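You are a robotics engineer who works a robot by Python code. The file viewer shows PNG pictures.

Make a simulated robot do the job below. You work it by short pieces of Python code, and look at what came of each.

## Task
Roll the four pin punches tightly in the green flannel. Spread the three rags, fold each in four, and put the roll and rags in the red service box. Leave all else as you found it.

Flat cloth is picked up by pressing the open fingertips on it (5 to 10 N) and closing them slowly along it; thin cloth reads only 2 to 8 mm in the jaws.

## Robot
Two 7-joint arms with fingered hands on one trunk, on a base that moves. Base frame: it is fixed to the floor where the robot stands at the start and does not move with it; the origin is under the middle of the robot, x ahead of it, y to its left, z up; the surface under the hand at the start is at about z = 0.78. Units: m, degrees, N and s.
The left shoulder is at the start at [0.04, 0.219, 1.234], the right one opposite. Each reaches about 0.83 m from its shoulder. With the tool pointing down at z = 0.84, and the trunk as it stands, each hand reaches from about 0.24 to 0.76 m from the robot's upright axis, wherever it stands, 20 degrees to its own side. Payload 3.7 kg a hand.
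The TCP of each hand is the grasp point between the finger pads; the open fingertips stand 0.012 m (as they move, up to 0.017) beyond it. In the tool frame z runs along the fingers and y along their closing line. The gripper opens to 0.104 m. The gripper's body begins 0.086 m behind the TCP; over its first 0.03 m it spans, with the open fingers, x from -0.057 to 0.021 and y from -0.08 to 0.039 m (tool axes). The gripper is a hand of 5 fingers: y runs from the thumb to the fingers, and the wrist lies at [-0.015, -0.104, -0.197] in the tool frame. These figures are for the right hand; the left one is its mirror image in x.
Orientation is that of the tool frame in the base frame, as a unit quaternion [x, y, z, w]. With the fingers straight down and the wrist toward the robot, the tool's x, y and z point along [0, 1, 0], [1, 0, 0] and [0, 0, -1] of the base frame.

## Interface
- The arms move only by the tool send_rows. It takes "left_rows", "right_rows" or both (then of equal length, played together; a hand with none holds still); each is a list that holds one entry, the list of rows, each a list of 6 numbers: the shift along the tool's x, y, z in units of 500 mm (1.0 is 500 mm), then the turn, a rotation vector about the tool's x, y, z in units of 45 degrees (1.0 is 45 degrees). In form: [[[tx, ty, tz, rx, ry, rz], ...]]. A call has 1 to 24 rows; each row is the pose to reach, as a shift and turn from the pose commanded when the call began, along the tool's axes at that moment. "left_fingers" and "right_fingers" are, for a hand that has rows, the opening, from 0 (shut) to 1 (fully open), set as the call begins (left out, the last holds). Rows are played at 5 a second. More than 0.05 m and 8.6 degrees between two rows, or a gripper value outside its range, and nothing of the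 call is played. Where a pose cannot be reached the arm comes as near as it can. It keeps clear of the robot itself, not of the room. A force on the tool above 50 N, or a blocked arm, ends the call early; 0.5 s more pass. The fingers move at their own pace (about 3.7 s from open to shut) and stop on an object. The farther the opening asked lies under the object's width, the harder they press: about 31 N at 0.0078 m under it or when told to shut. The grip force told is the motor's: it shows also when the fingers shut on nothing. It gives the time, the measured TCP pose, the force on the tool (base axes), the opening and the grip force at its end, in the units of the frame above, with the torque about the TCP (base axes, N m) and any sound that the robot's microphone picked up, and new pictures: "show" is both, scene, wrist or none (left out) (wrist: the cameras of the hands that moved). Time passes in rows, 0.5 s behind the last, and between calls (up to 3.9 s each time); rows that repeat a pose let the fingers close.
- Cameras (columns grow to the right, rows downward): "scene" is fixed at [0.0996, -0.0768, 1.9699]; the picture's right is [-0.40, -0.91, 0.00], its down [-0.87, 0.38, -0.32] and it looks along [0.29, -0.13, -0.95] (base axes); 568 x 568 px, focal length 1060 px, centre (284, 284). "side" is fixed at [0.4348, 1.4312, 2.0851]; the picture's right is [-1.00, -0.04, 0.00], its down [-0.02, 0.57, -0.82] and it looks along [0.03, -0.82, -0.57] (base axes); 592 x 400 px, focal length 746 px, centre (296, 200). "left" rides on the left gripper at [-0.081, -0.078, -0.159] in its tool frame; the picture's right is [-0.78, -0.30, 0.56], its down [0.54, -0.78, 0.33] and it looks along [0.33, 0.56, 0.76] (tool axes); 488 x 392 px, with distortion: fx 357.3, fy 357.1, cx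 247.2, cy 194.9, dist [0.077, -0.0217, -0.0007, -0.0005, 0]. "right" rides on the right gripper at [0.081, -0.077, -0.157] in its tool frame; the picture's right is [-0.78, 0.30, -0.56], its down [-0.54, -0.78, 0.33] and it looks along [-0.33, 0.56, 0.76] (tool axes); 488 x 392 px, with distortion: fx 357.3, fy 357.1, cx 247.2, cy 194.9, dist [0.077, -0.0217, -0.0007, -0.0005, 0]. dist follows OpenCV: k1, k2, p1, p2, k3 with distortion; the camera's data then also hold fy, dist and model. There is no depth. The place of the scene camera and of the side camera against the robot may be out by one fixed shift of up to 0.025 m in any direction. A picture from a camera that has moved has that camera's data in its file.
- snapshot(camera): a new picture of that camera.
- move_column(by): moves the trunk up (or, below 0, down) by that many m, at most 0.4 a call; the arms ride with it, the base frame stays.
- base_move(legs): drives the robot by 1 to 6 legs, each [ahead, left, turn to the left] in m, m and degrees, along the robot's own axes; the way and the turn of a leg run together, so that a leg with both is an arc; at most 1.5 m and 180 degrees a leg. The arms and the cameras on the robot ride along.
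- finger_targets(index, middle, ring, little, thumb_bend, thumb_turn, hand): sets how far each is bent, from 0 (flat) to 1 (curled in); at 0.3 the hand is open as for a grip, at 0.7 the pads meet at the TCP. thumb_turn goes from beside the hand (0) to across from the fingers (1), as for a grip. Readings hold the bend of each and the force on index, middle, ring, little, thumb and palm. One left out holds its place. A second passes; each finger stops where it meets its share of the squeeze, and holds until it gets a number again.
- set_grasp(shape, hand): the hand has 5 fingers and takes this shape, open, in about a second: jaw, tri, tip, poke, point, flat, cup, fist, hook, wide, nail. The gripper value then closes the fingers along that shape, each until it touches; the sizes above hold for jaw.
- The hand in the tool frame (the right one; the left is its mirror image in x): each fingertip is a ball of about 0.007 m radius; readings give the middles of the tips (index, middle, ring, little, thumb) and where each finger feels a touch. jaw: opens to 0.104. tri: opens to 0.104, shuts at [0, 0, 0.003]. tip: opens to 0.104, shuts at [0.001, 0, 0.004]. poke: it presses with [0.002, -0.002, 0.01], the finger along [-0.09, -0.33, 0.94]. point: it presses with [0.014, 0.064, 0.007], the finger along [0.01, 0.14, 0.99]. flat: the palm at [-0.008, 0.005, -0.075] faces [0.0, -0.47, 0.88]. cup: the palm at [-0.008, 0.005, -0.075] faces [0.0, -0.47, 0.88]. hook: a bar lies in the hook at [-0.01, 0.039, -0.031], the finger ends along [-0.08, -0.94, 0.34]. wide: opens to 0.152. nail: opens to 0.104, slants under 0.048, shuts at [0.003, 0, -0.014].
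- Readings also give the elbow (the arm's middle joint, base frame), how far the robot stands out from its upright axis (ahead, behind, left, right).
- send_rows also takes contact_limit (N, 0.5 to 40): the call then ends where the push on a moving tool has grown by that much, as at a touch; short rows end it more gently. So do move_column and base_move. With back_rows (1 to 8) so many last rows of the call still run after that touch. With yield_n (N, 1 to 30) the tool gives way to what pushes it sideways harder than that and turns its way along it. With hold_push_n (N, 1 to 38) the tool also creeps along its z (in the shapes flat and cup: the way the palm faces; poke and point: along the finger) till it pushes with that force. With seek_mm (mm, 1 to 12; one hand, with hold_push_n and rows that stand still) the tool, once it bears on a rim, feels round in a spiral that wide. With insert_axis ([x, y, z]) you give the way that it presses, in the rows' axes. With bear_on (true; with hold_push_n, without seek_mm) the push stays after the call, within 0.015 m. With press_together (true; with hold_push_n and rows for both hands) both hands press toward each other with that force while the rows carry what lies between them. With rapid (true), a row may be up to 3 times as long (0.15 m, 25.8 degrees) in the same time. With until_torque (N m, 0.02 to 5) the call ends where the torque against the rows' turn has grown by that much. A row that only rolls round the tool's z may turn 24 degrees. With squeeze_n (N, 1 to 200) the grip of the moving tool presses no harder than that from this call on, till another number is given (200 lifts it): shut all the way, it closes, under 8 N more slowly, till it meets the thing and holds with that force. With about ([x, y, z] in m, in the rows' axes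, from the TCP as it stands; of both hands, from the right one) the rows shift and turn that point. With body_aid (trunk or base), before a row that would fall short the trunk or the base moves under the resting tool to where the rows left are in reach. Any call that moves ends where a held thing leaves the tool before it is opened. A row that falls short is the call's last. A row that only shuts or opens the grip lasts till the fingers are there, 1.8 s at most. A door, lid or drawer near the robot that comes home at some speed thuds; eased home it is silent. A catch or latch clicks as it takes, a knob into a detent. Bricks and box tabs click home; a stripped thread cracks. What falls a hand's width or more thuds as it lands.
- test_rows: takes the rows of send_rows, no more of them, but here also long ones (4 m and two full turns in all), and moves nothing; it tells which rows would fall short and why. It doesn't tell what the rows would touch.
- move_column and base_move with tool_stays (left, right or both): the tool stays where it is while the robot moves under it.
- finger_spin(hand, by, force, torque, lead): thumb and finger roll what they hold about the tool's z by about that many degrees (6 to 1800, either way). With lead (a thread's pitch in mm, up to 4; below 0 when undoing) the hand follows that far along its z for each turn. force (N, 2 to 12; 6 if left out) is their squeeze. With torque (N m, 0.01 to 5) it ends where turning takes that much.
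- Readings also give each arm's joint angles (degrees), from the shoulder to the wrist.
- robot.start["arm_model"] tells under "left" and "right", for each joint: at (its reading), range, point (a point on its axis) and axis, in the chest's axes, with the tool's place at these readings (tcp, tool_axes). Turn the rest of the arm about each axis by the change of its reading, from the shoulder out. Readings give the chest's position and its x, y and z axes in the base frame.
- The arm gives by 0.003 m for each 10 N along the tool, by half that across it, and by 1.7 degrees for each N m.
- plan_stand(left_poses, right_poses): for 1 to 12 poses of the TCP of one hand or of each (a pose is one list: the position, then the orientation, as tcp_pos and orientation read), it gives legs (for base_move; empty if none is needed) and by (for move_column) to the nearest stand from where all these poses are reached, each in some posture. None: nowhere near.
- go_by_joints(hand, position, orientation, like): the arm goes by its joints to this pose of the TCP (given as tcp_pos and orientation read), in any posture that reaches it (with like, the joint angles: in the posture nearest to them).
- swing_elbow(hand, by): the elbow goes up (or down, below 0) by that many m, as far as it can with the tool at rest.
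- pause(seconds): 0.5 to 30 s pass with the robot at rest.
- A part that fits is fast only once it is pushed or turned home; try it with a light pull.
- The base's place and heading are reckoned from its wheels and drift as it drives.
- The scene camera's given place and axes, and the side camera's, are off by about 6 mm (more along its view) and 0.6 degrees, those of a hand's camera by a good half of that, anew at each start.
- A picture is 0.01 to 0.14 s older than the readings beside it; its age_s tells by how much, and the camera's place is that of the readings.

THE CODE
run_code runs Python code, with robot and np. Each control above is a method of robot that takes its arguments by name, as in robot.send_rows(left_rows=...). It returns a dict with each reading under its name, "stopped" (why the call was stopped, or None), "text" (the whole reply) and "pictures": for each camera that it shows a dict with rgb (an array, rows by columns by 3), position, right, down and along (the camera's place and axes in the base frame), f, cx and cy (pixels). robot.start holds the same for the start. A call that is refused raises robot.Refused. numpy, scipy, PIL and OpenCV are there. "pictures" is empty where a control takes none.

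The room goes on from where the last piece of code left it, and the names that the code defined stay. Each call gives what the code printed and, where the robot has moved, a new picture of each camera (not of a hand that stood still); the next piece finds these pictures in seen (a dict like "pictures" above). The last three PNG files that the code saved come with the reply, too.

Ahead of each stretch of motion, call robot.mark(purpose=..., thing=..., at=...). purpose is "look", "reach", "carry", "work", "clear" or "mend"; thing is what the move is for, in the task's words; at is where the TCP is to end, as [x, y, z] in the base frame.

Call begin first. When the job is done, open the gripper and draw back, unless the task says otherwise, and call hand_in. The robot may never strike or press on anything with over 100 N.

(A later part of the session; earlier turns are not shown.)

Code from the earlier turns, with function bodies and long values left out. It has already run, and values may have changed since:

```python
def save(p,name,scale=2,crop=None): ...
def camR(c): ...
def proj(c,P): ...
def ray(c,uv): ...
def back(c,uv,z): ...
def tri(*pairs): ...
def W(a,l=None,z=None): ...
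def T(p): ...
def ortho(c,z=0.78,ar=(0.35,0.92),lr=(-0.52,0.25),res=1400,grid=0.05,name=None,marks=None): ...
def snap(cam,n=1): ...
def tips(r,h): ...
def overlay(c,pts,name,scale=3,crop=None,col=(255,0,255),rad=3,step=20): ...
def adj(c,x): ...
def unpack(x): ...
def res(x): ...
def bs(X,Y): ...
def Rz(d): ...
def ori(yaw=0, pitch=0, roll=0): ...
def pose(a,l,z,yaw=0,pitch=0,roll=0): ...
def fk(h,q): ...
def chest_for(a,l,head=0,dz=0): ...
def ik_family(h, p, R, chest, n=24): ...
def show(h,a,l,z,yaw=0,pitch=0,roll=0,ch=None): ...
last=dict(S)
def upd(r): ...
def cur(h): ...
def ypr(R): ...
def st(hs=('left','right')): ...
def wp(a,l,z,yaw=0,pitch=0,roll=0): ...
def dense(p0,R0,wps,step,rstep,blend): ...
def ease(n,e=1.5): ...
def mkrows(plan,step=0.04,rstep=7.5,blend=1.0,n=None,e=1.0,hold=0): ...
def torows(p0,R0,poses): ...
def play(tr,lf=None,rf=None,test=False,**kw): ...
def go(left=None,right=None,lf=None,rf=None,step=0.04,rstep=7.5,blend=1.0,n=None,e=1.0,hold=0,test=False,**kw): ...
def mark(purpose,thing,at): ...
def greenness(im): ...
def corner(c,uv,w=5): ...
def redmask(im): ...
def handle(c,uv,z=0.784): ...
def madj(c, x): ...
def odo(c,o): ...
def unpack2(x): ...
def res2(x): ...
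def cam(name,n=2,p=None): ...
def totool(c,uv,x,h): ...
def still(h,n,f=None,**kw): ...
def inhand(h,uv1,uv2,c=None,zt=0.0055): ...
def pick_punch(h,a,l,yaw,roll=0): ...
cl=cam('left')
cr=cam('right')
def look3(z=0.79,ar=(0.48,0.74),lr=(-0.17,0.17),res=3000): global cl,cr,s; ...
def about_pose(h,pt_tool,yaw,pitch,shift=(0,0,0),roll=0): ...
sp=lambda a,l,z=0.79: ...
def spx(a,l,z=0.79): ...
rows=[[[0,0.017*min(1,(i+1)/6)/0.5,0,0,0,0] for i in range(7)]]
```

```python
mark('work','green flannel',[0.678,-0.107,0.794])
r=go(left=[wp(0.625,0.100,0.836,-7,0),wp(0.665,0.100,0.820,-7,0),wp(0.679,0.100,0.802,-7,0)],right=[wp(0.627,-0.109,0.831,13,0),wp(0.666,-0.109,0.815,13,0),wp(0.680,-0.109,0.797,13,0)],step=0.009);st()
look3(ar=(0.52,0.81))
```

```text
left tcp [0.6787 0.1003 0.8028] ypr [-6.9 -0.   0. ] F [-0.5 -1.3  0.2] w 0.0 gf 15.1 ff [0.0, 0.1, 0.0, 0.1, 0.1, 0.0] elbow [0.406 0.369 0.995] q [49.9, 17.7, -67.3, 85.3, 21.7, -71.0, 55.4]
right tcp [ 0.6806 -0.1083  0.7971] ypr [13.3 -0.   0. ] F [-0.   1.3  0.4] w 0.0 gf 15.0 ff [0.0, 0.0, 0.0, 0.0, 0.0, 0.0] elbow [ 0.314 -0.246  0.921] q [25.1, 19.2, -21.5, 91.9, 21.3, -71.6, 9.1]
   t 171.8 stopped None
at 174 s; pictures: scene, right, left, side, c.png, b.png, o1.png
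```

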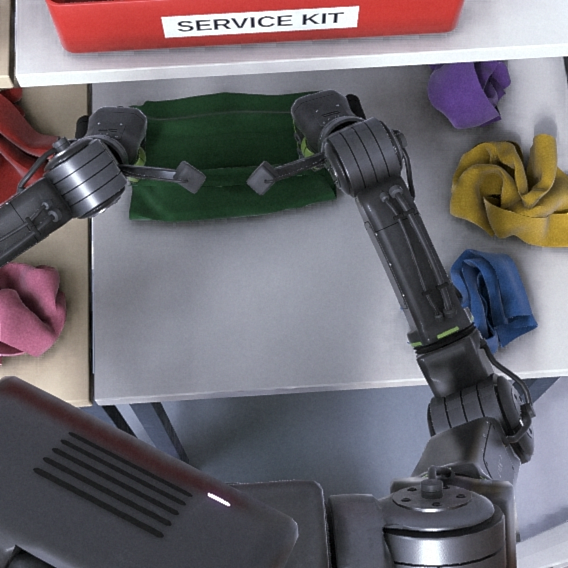

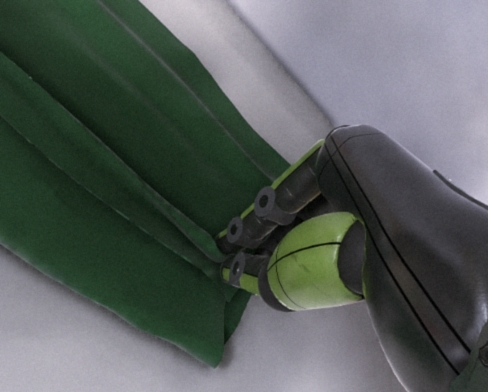

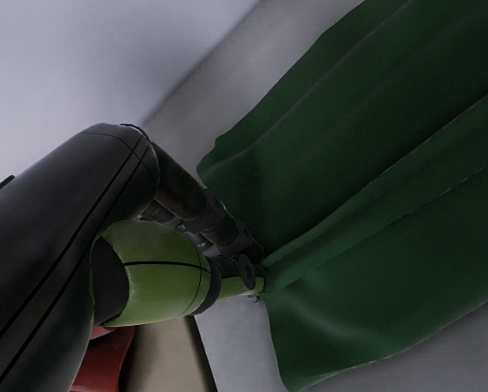

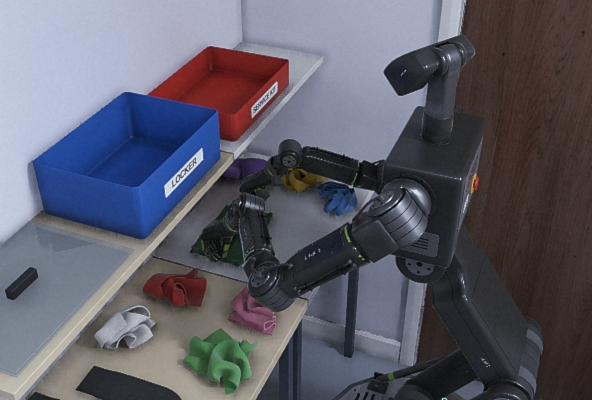

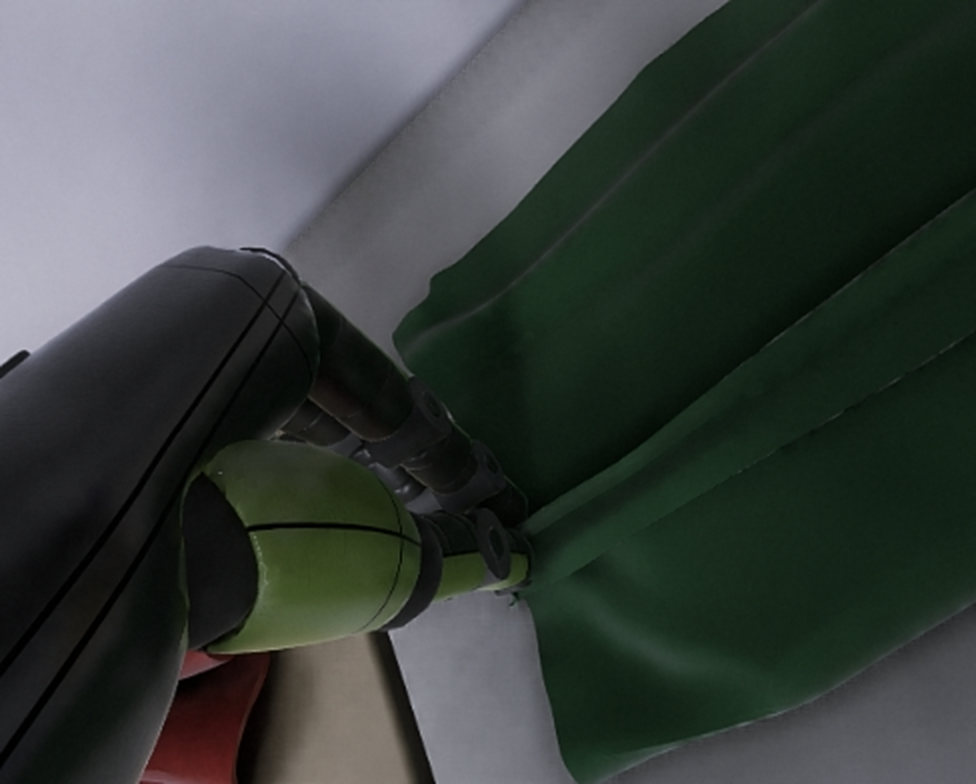

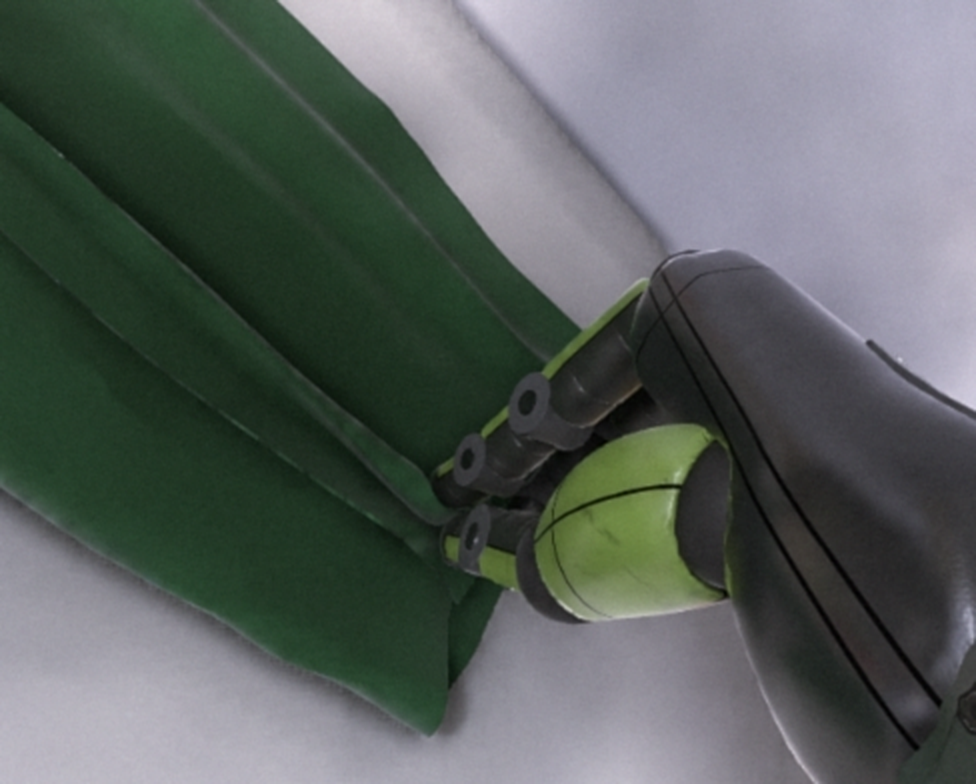

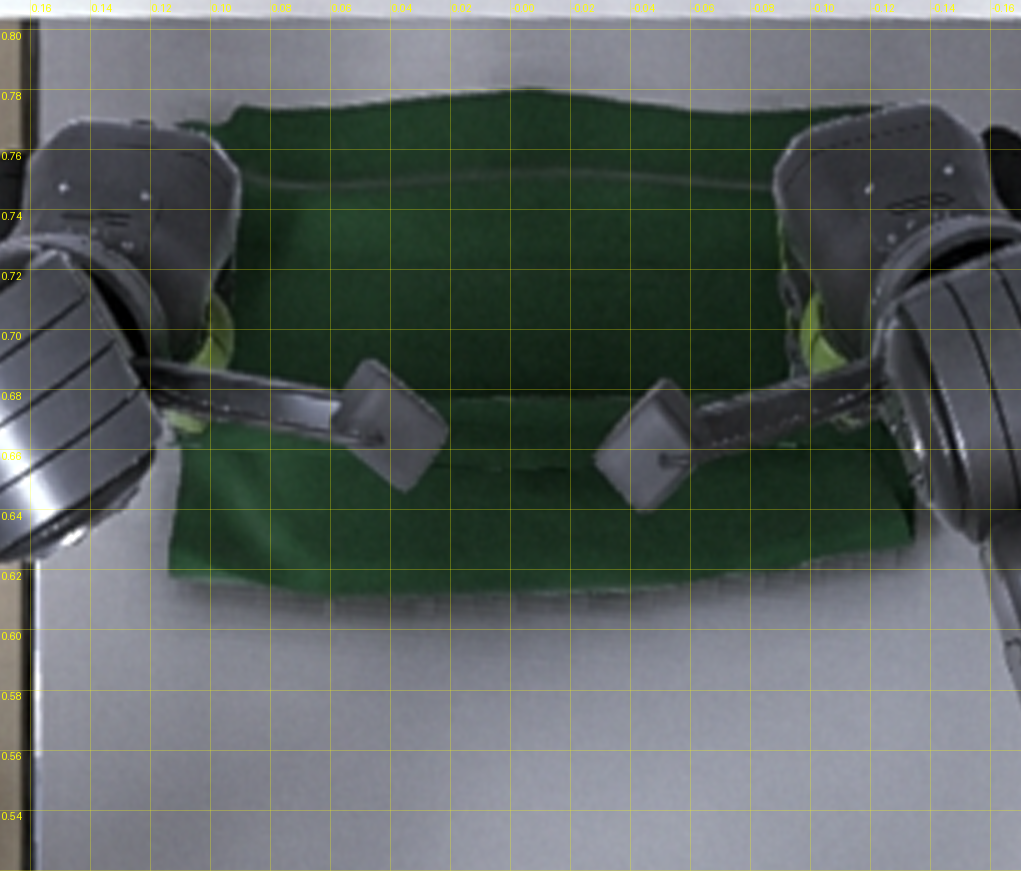

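```python
r=go(left=wp(0.679,0.0995,0.803,-7,0),right=wp(0.680,-0.108,0.798,13,0),lf=0.13,rf=0.13,n=2,e=0)
r=go(left=[wp(0.679,0.0995,0.818,-7,0),wp(0.675,0.098,0.818,-7,0)],right=[wp(0.680,-0.108,0.813,13,0),wp(0.675,-0.107,0.813,13,0)],lf=0.37,rf=0.37,n=4,e=0);st()
look3(ar=(0.52,0.81))
ortho(cl,0.785,ar=(0.59,0.73),lr=(0.0,0.16),res=5000,grid=0.02,name='c.png',marks=T(tips(last,'left').T).T.tolist());ortho(cr,0.781,ar=(0.59,0.73),lr=(-0.16,0.0),res=5000,grid=0.02,name='b.png',marks=T(tips(last,'right').T).T.tolist());
```

```text
left tcp [0.6753 0.0973 0.8175] ypr [-6.9  0.1  0.1] F [ 0.  -0.1  0.2] w 0.0382 gf 0.1 ff [0.1, 0.0, 0.0, 0.1, 0.0, 0.0] elbow [0.409 0.37  0.998] q [50.7, 17.8, -66.6, 87.6, 22.2, -73.6, 55.5]
right tcp [ 0.6747 -0.1067  0.8132] ypr [12.8 -0.   0.2] F [0.5 0.4 0.3] w 0.0385 gf 0.0 ff [0.1, 0.1, 0.0, 0.0, 0.1, 0.1] elbow [ 0.315 -0.248  0.922] q [25.1, 19.5, -21.1, 95.3, 21.0, -74.9, 10.5]
   t 176.3 stopped None
at 176 s; pictures: scene, right, left, side, o1.png, c.png, b.png
```

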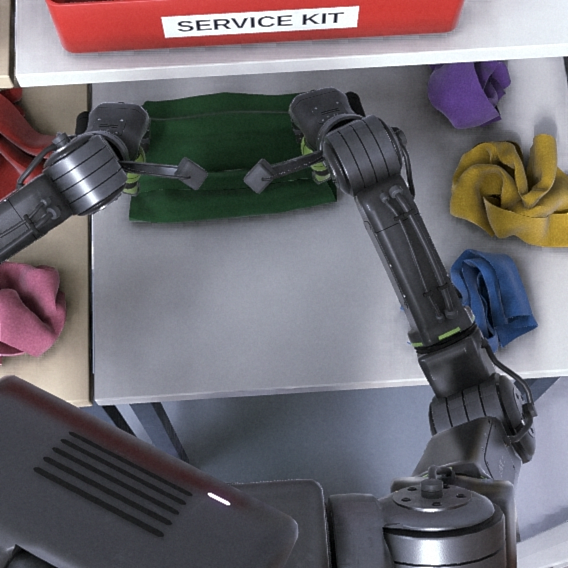

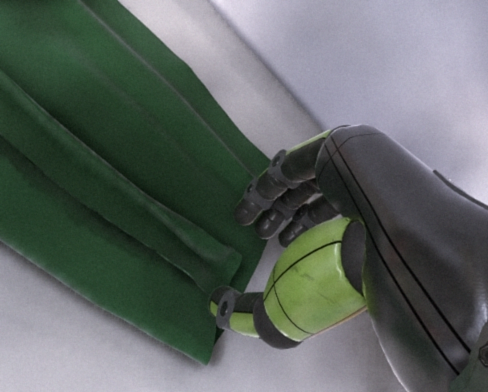

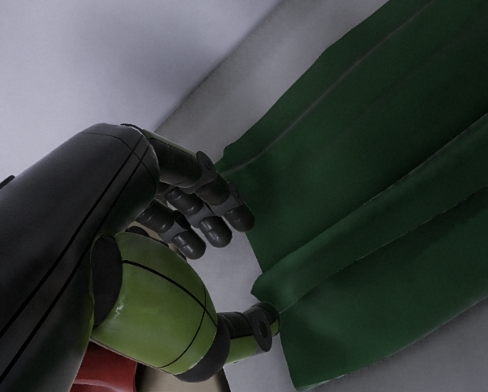

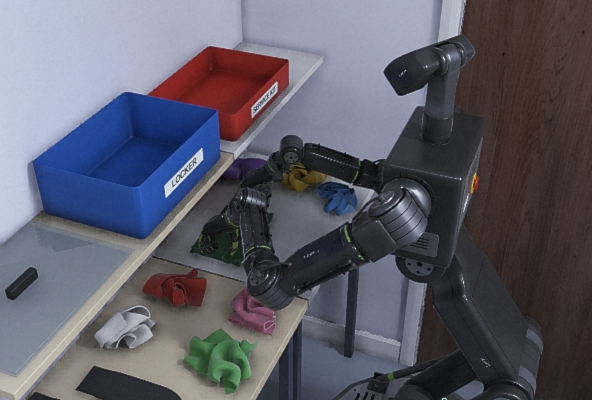

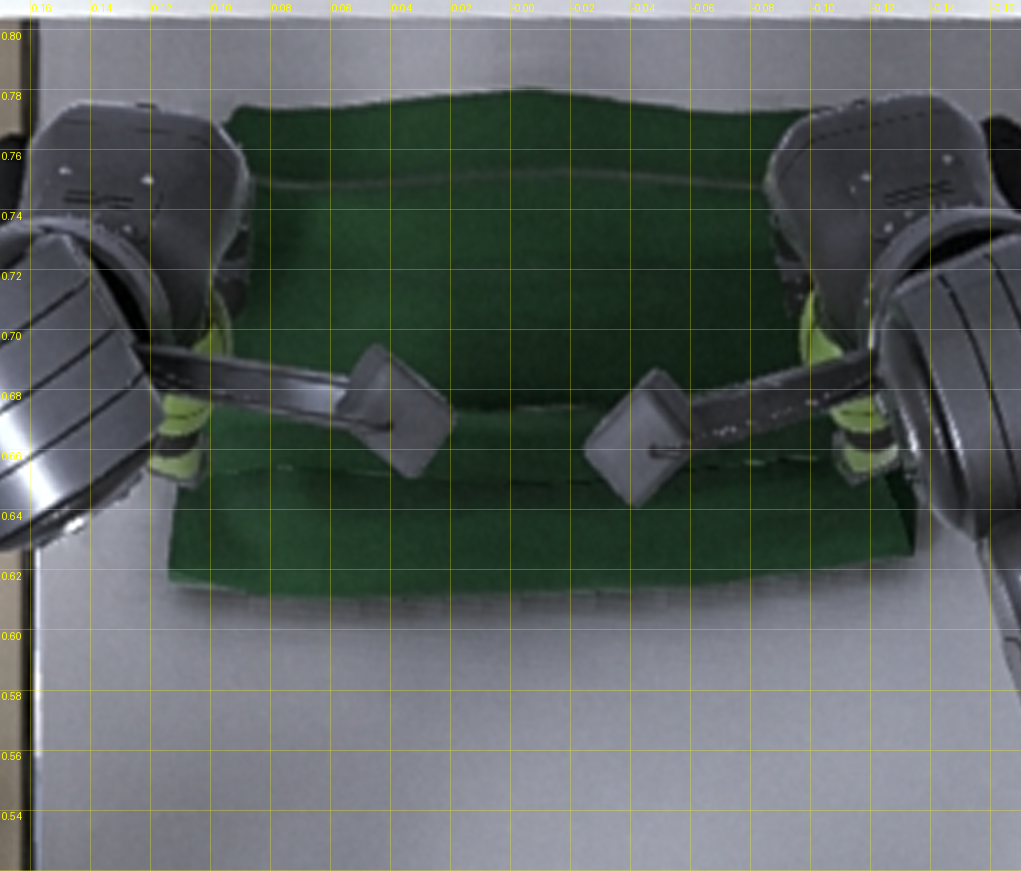

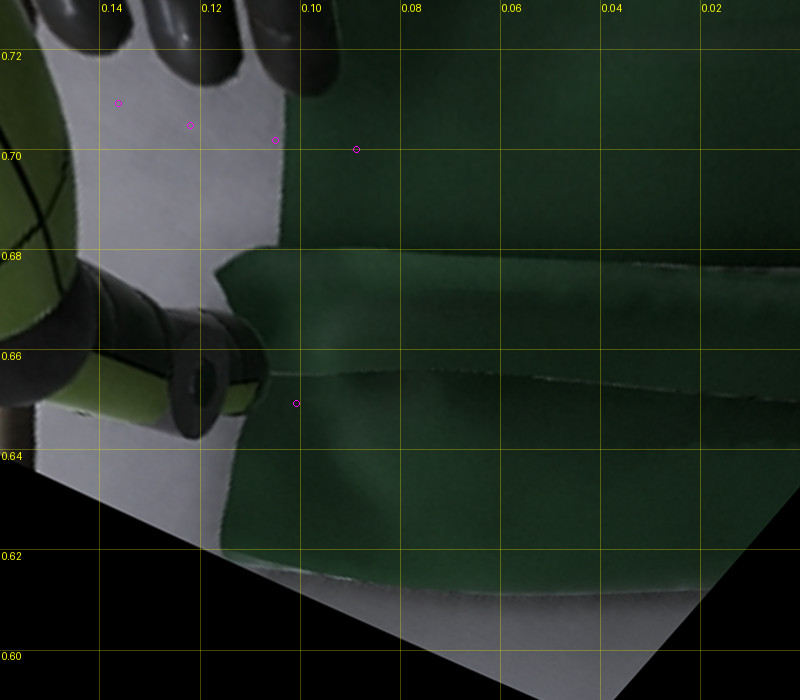

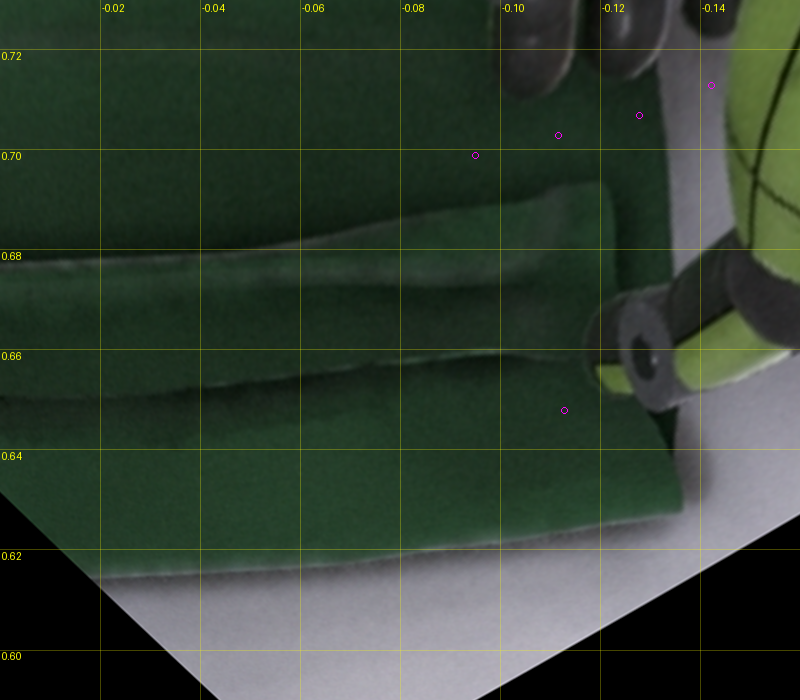

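```python
r=go(left=[wp(0.676,0.0935,0.812,-2,0),wp(0.676,0.0935,0.7975,-2,0)],right=[wp(0.679,-0.105,0.807,14,0),wp(0.679,-0.105,0.7925,14,0)],step=0.006,e=0);st()
r=still(['left','right'],3,None,hold_push_n=6);st()
rows=[[[0,-0.016*min(1,(i+1)/6)/0.5,0,0,0,0] for i in range(9)]]
r=upd(robot.send_rows(left_rows=rows,right_rows=rows,left_fingers=0.0,right_fingers=0.0,hold_push_n=6,squeeze_n=22));st()
look3(ar=(0.52,0.81))
```

```text
left tcp [0.6762 0.0934 0.7976] ypr [-2.1 -0.2 -0. ] F [ 0.1 -0.1  0. ] w 0.0382 gf 0.2 ff [0.0, 0.0, 0.0, 0.0, 0.0, 0.0] elbow [0.406 0.355 0.989] q [49.0, 15.2, -66.9, 84.1, 18.3, -74.2, 60.0]
right tcp [ 0.6786 -0.1052  0.7921] ypr [14.1 -0.2 -0.4] F [0.4 0.3 0.2] w 0.0385 gf 0.0 ff [0.0, 0.1, 0.1, 0.0, 0.0, 0.0] elbow [ 0.314 -0.245  0.92 ] q [24.9, 19.0, -22.1, 91.6, 21.1, -71.2, 8.6]
   t 177.6 stopped None
left tcp [0.6765 0.0935 0.7944] ypr [-2.1 -0.1 -0.1] F [-0.5  0.7  7.5] w 0.0395 gf 0.1 ff [0.0, 0.0, 0.0, 0.0, 0.0, 0.0] elbow [0.405 0.355 0.987] q [48.7, 14.9, -66.9, 83.2, 18.0, -73.4, 59.9]
right tcp [ 0.6785 -0.1048  0.7889] ypr [14.1 -0.2 -0.4] F [0.1 0.1 5.5] w 0.039 gf 0.0 ff [0.0, 0.0, 0.1, 0.0, 0.0, 0.0] elbow [ 0.313 -0.244  0.92 ] q [24.9, 18.8, -22.2, 90.7, 21.0, -70.5, 8.4]
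   t 178.7 stopped None
left tcp [0.6604 0.0932 0.795 ] ypr [-2.1 -0.1 -0.1] F [ 0.6 -2.4  4.7] w 0.0 gf 21.9 ff [0.0, 0.1, 0.0, 0.1, 0.0, 0.1] elbow [0.399 0.361 0.982] q [47.3, 16.2, -67.1, 87.4, 16.9, -75.4, 61.3]
right tcp [ 0.6631 -0.1084  0.7888] ypr [14.1 -0.2 -0.3] F [0.2 1.9 4.4] w 0.001 gf 22.2 ff [0.0, 0.0, 0.0, 0.0, 0.0, 0.0] elbow [ 0.3   -0.251  0.916] q [22.2, 20.1, -21.6, 94.7, 21.1, -71.3, 9.2]
   t 181.0 stopped None
at 181 s; pictures: scene, right, left, side, c.png, b.png, o1.png
```

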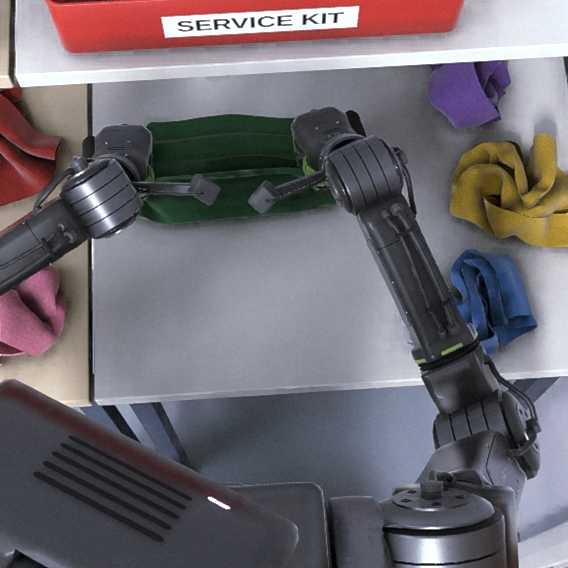

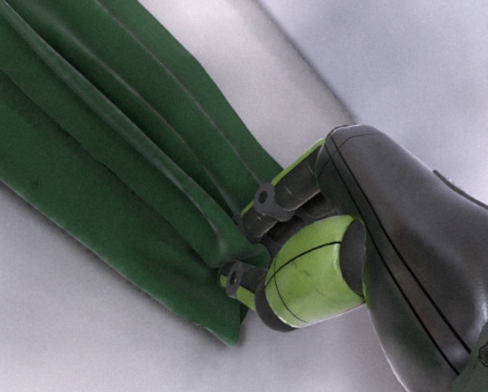

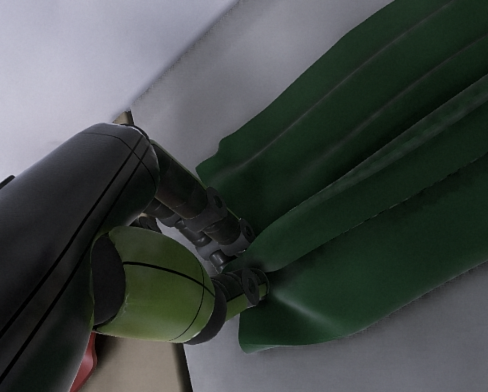

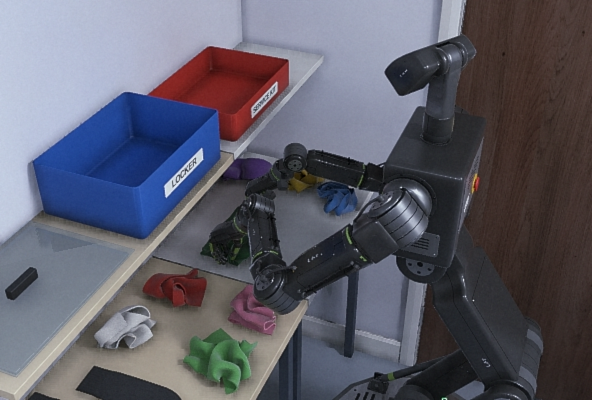

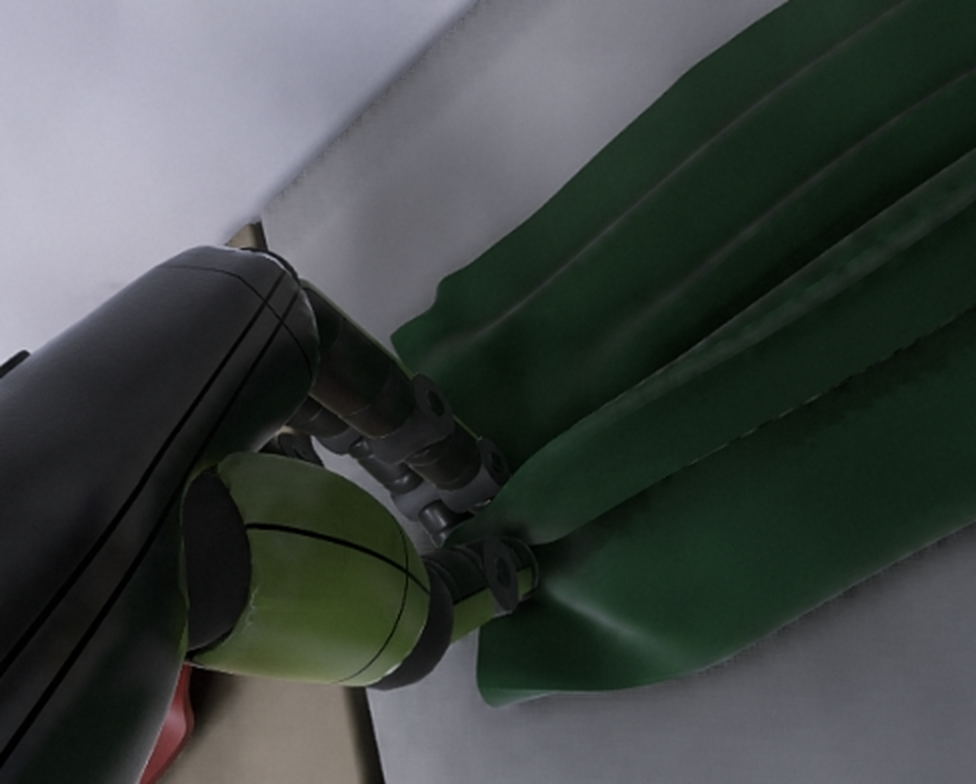

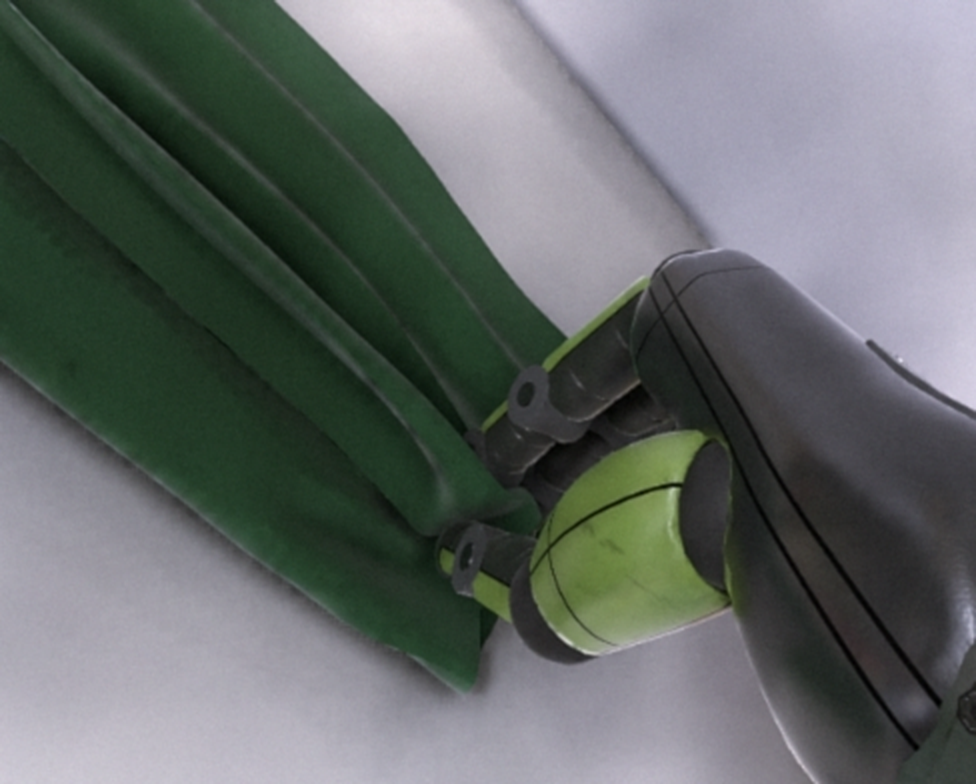

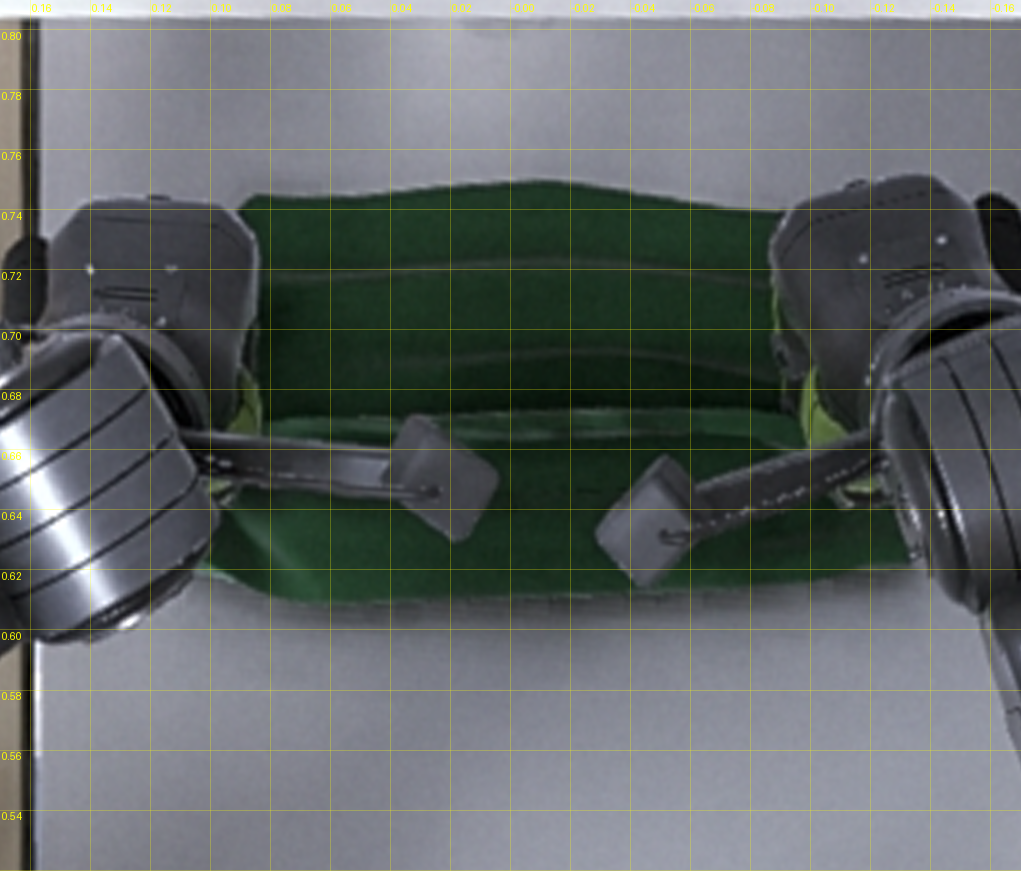

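```python
st('left'); st('right')
look3(0.785,(0.50,0.80),(-0.2,0.16),0.0005)
```

```text
left tcp [0.6604 0.0932 0.795 ] ypr [-2.1 -0.1 -0.1] F [ 0.6 -2.4  4.7] w 0.0 gf 21.9 ff [0.0, 0.1, 0.0, 0.1, 0.0, 0.1] elbow [0.399 0.361 0.982] q [47.3, 16.2, -67.1, 87.4, 16.9, -75.4, 61.3]
   t 181.0 stopped None
right tcp [ 0.6631 -0.1084  0.7888] ypr [14.1 -0.2 -0.3] F [0.2 1.9 4.4] w 0.001 gf 22.2 ff [0.0, 0.0, 0.0, 0.0, 0.0, 0.0] elbow [ 0.3   -0.251  0.916] q [22.2, 20.1, -21.6, 94.7, 21.1, -71.3, 9.2]
   t 181.0 stopped None
at 181 s; pictures: c.png, b.png
```

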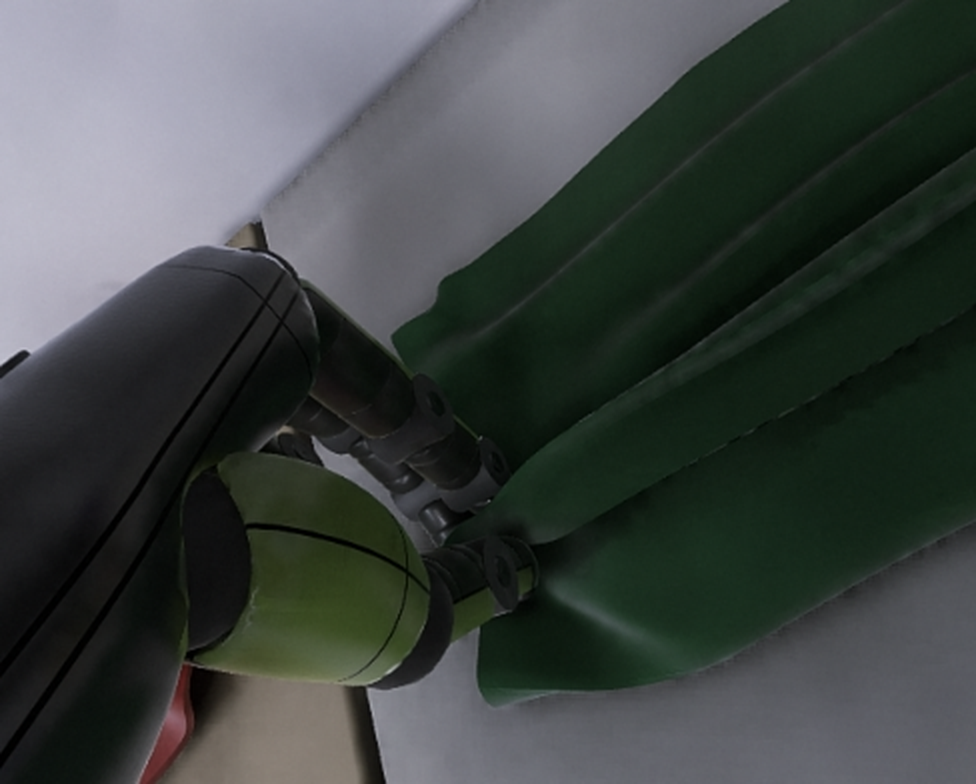

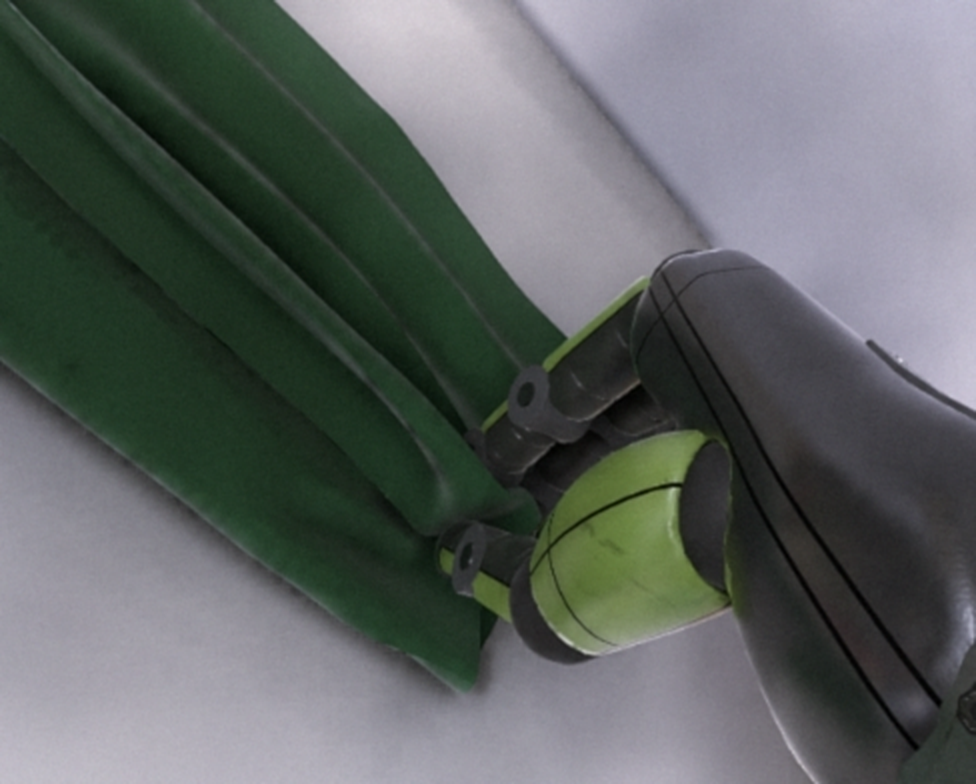

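```python
s=cam('scene',2);ortho(s,0.785,ar=(0.38,0.82),lr=(-0.46,0.2),res=1600,grid=0.05,name='o1.png')
sd=cam('side',2);save(sd,'s.png',2)
```

```text
at 181 s; pictures: o1.png, s.png
```

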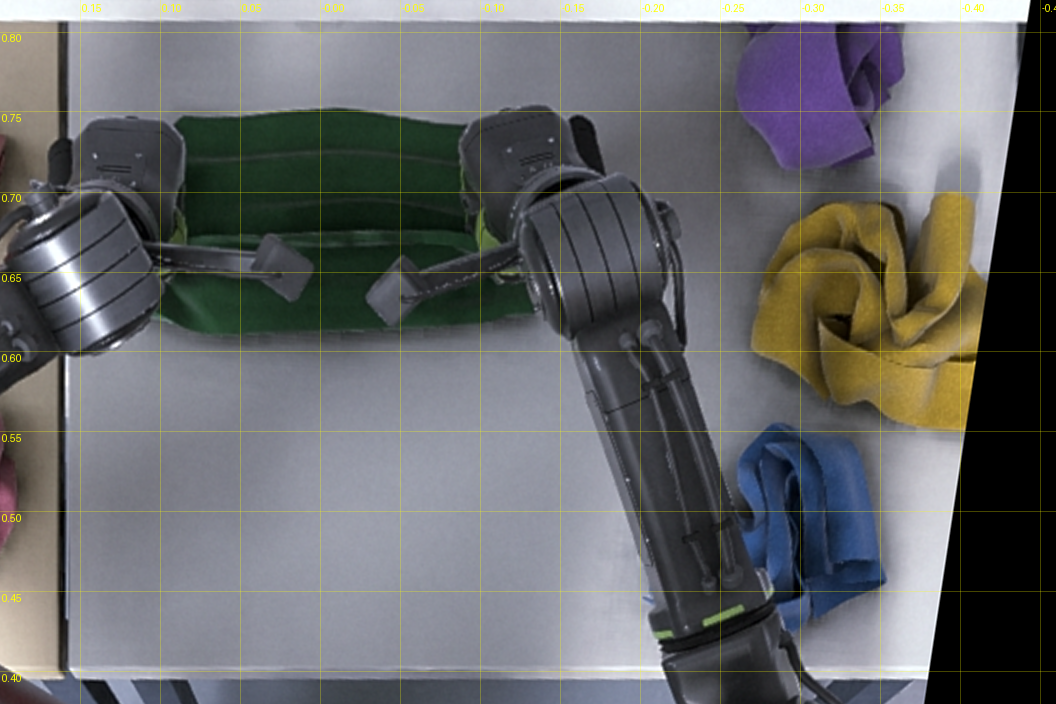

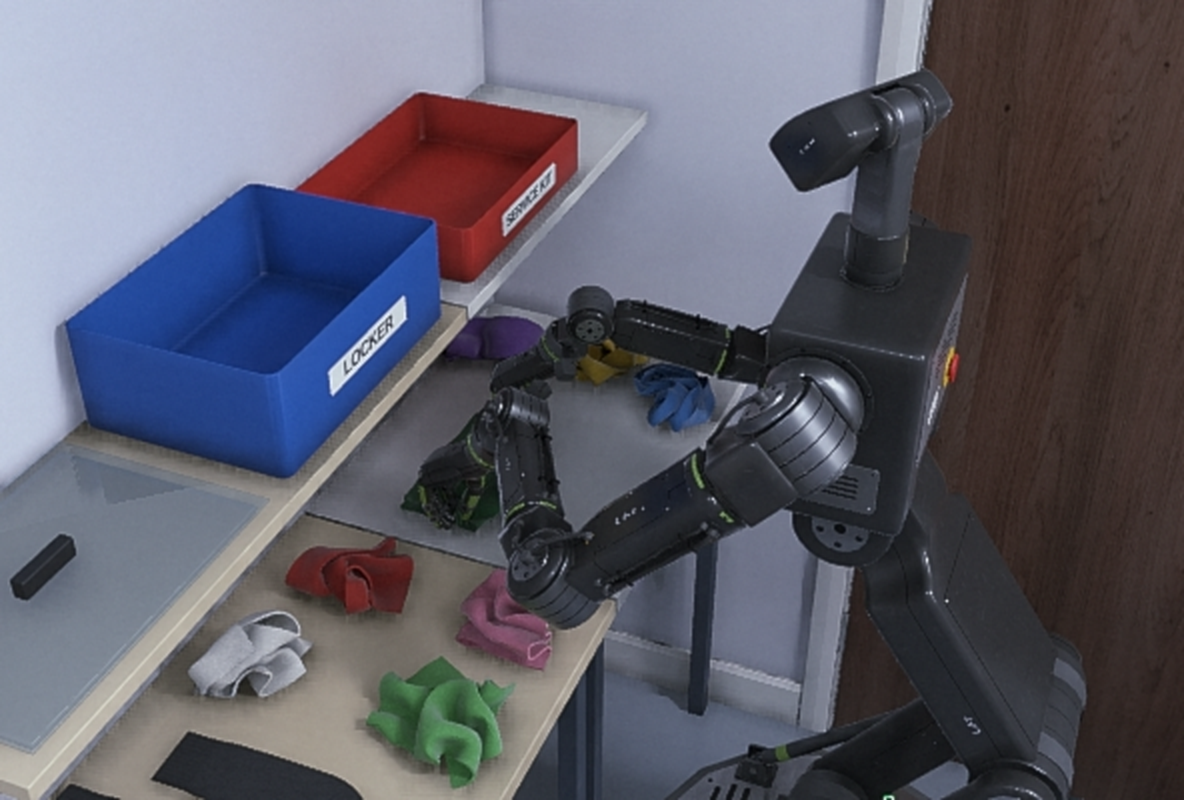

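```python
mark('work','green flannel',[0.648,0.095,0.815])
r=go(left=wp(0.648,0.096,0.815,-2),right=wp(0.651,-0.111,0.810,14),n=7,hold=2)
st();look3(0.795,(0.52,0.78),(-0.17,0.17),3000)
```

```text
left tcp [0.6474 0.0964 0.8107] ypr [-2.1 -0.3  0. ] F [ 0.1 -2.8 -0.9] w 0.0 gf 21.7 ff [0.0, 0.1, 0.1, 0.0, 0.0, 0.0] elbow [0.396 0.369 0.983] q [47.1, 17.8, -66.4, 92.8, 17.3, -79.5, 61.8]
right tcp [ 0.6503 -0.1119  0.8065] ypr [14.   0.2  0. ] F [0.5 2.3 0.1] w 0.0 gf 21.8 ff [0.1, 0.1, 0.1, 0.0, 0.0, 0.0] elbow [ 0.292 -0.26   0.915] q [20.8, 21.6, -20.5, 100.2, 21.9, -74.6, 10.4]
   t 183.4 stopped None
at 183 s; pictures: scene, right, left, side, c.png, b.png, o1.png
```

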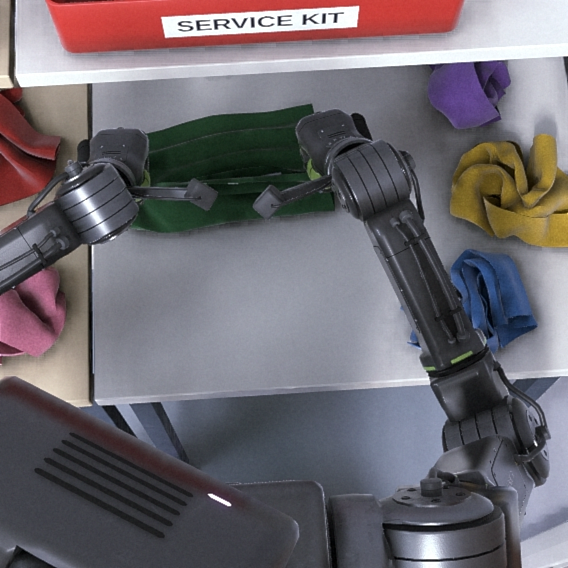

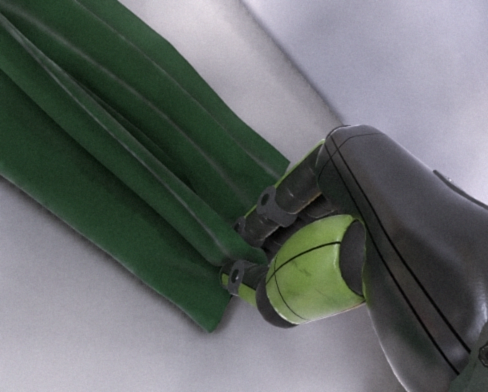

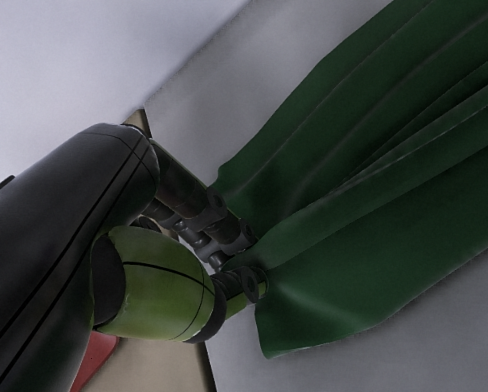

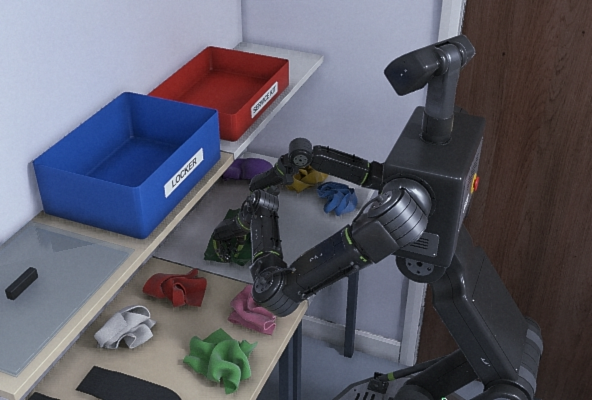

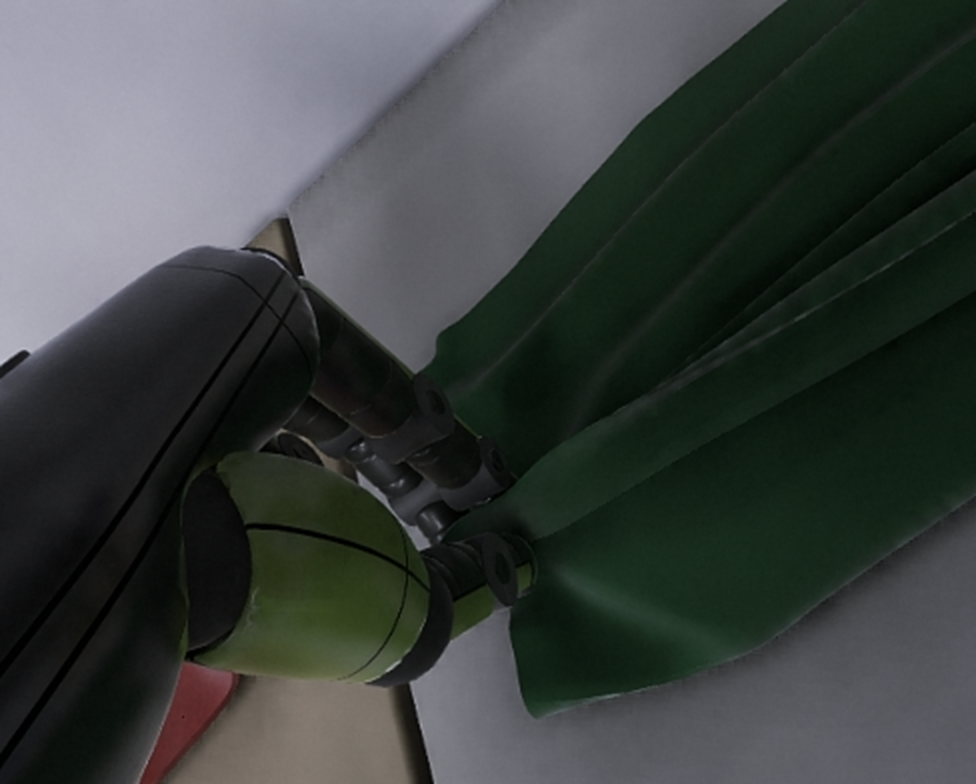

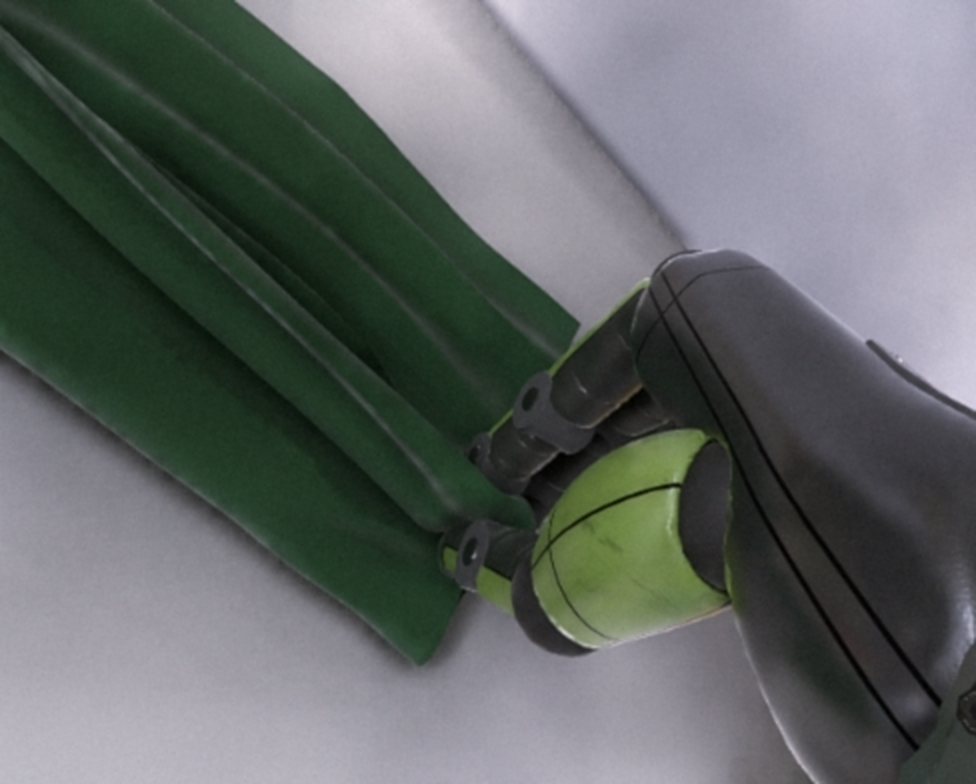

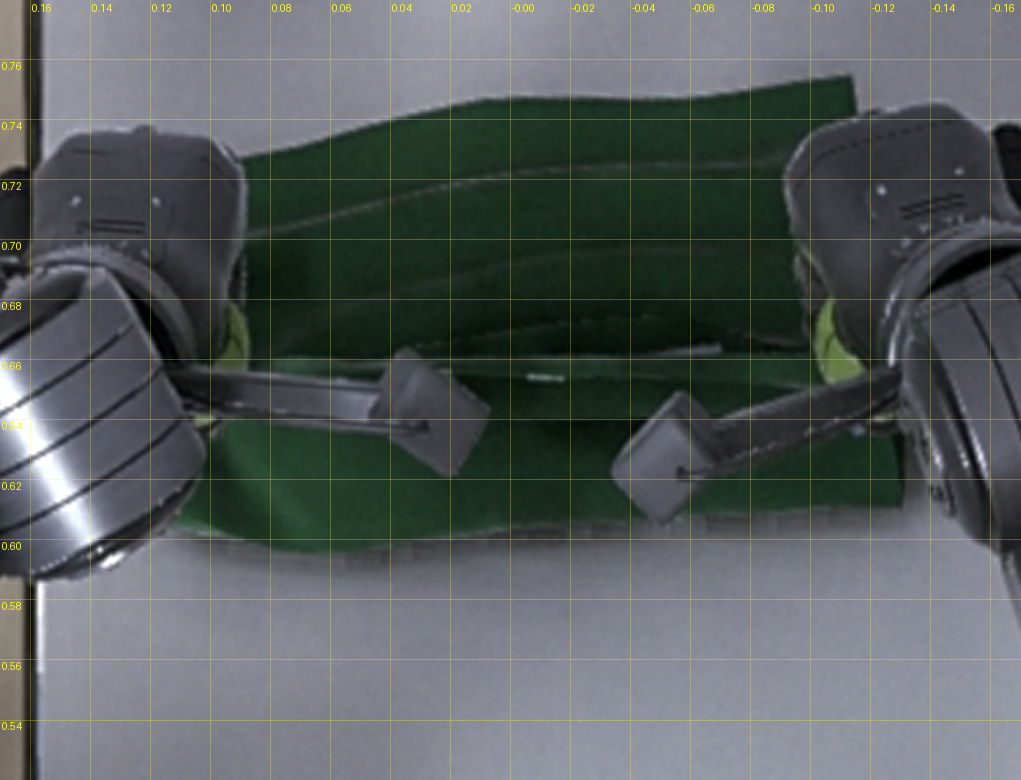

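```python
mark('work','green flannel',[0.638,0.097,0.828])
r=go(left=wp(0.638,0.0975,0.828,-2),right=wp(0.640,-0.113,0.824,14),n=6,hold=2)
st();look3(0.80,(0.52,0.78),(-0.17,0.17),3000)
```

```text
left tcp [0.6383 0.097  0.8285] ypr [-1.7  0.2  0. ] F [-0.  -2.8 -1.7] w 0.0 gf 21.7 ff [0.0, 0.1, 0.0, 0.0, 0.2, 0.0] elbow [0.397 0.374 0.985] q [47.4, 18.5, -65.7, 97.0, 17.5, -83.3, 62.5]
right tcp [ 0.641  -0.1123  0.8245] ypr [14.   0.2  0. ] F [ 0.5  2.5 -0.1] w 0.0 gf 22.0 ff [0.0, 0.0, 0.0, 0.1, 0.1, 0.0] elbow [ 0.291 -0.265  0.917] q [20.6, 22.5, -19.8, 104.4, 22.5, -78.2, 11.4]
   t 185.0 stopped None
at 185 s; pictures: scene, right, left, side, c.png, b.png, o1.png
```

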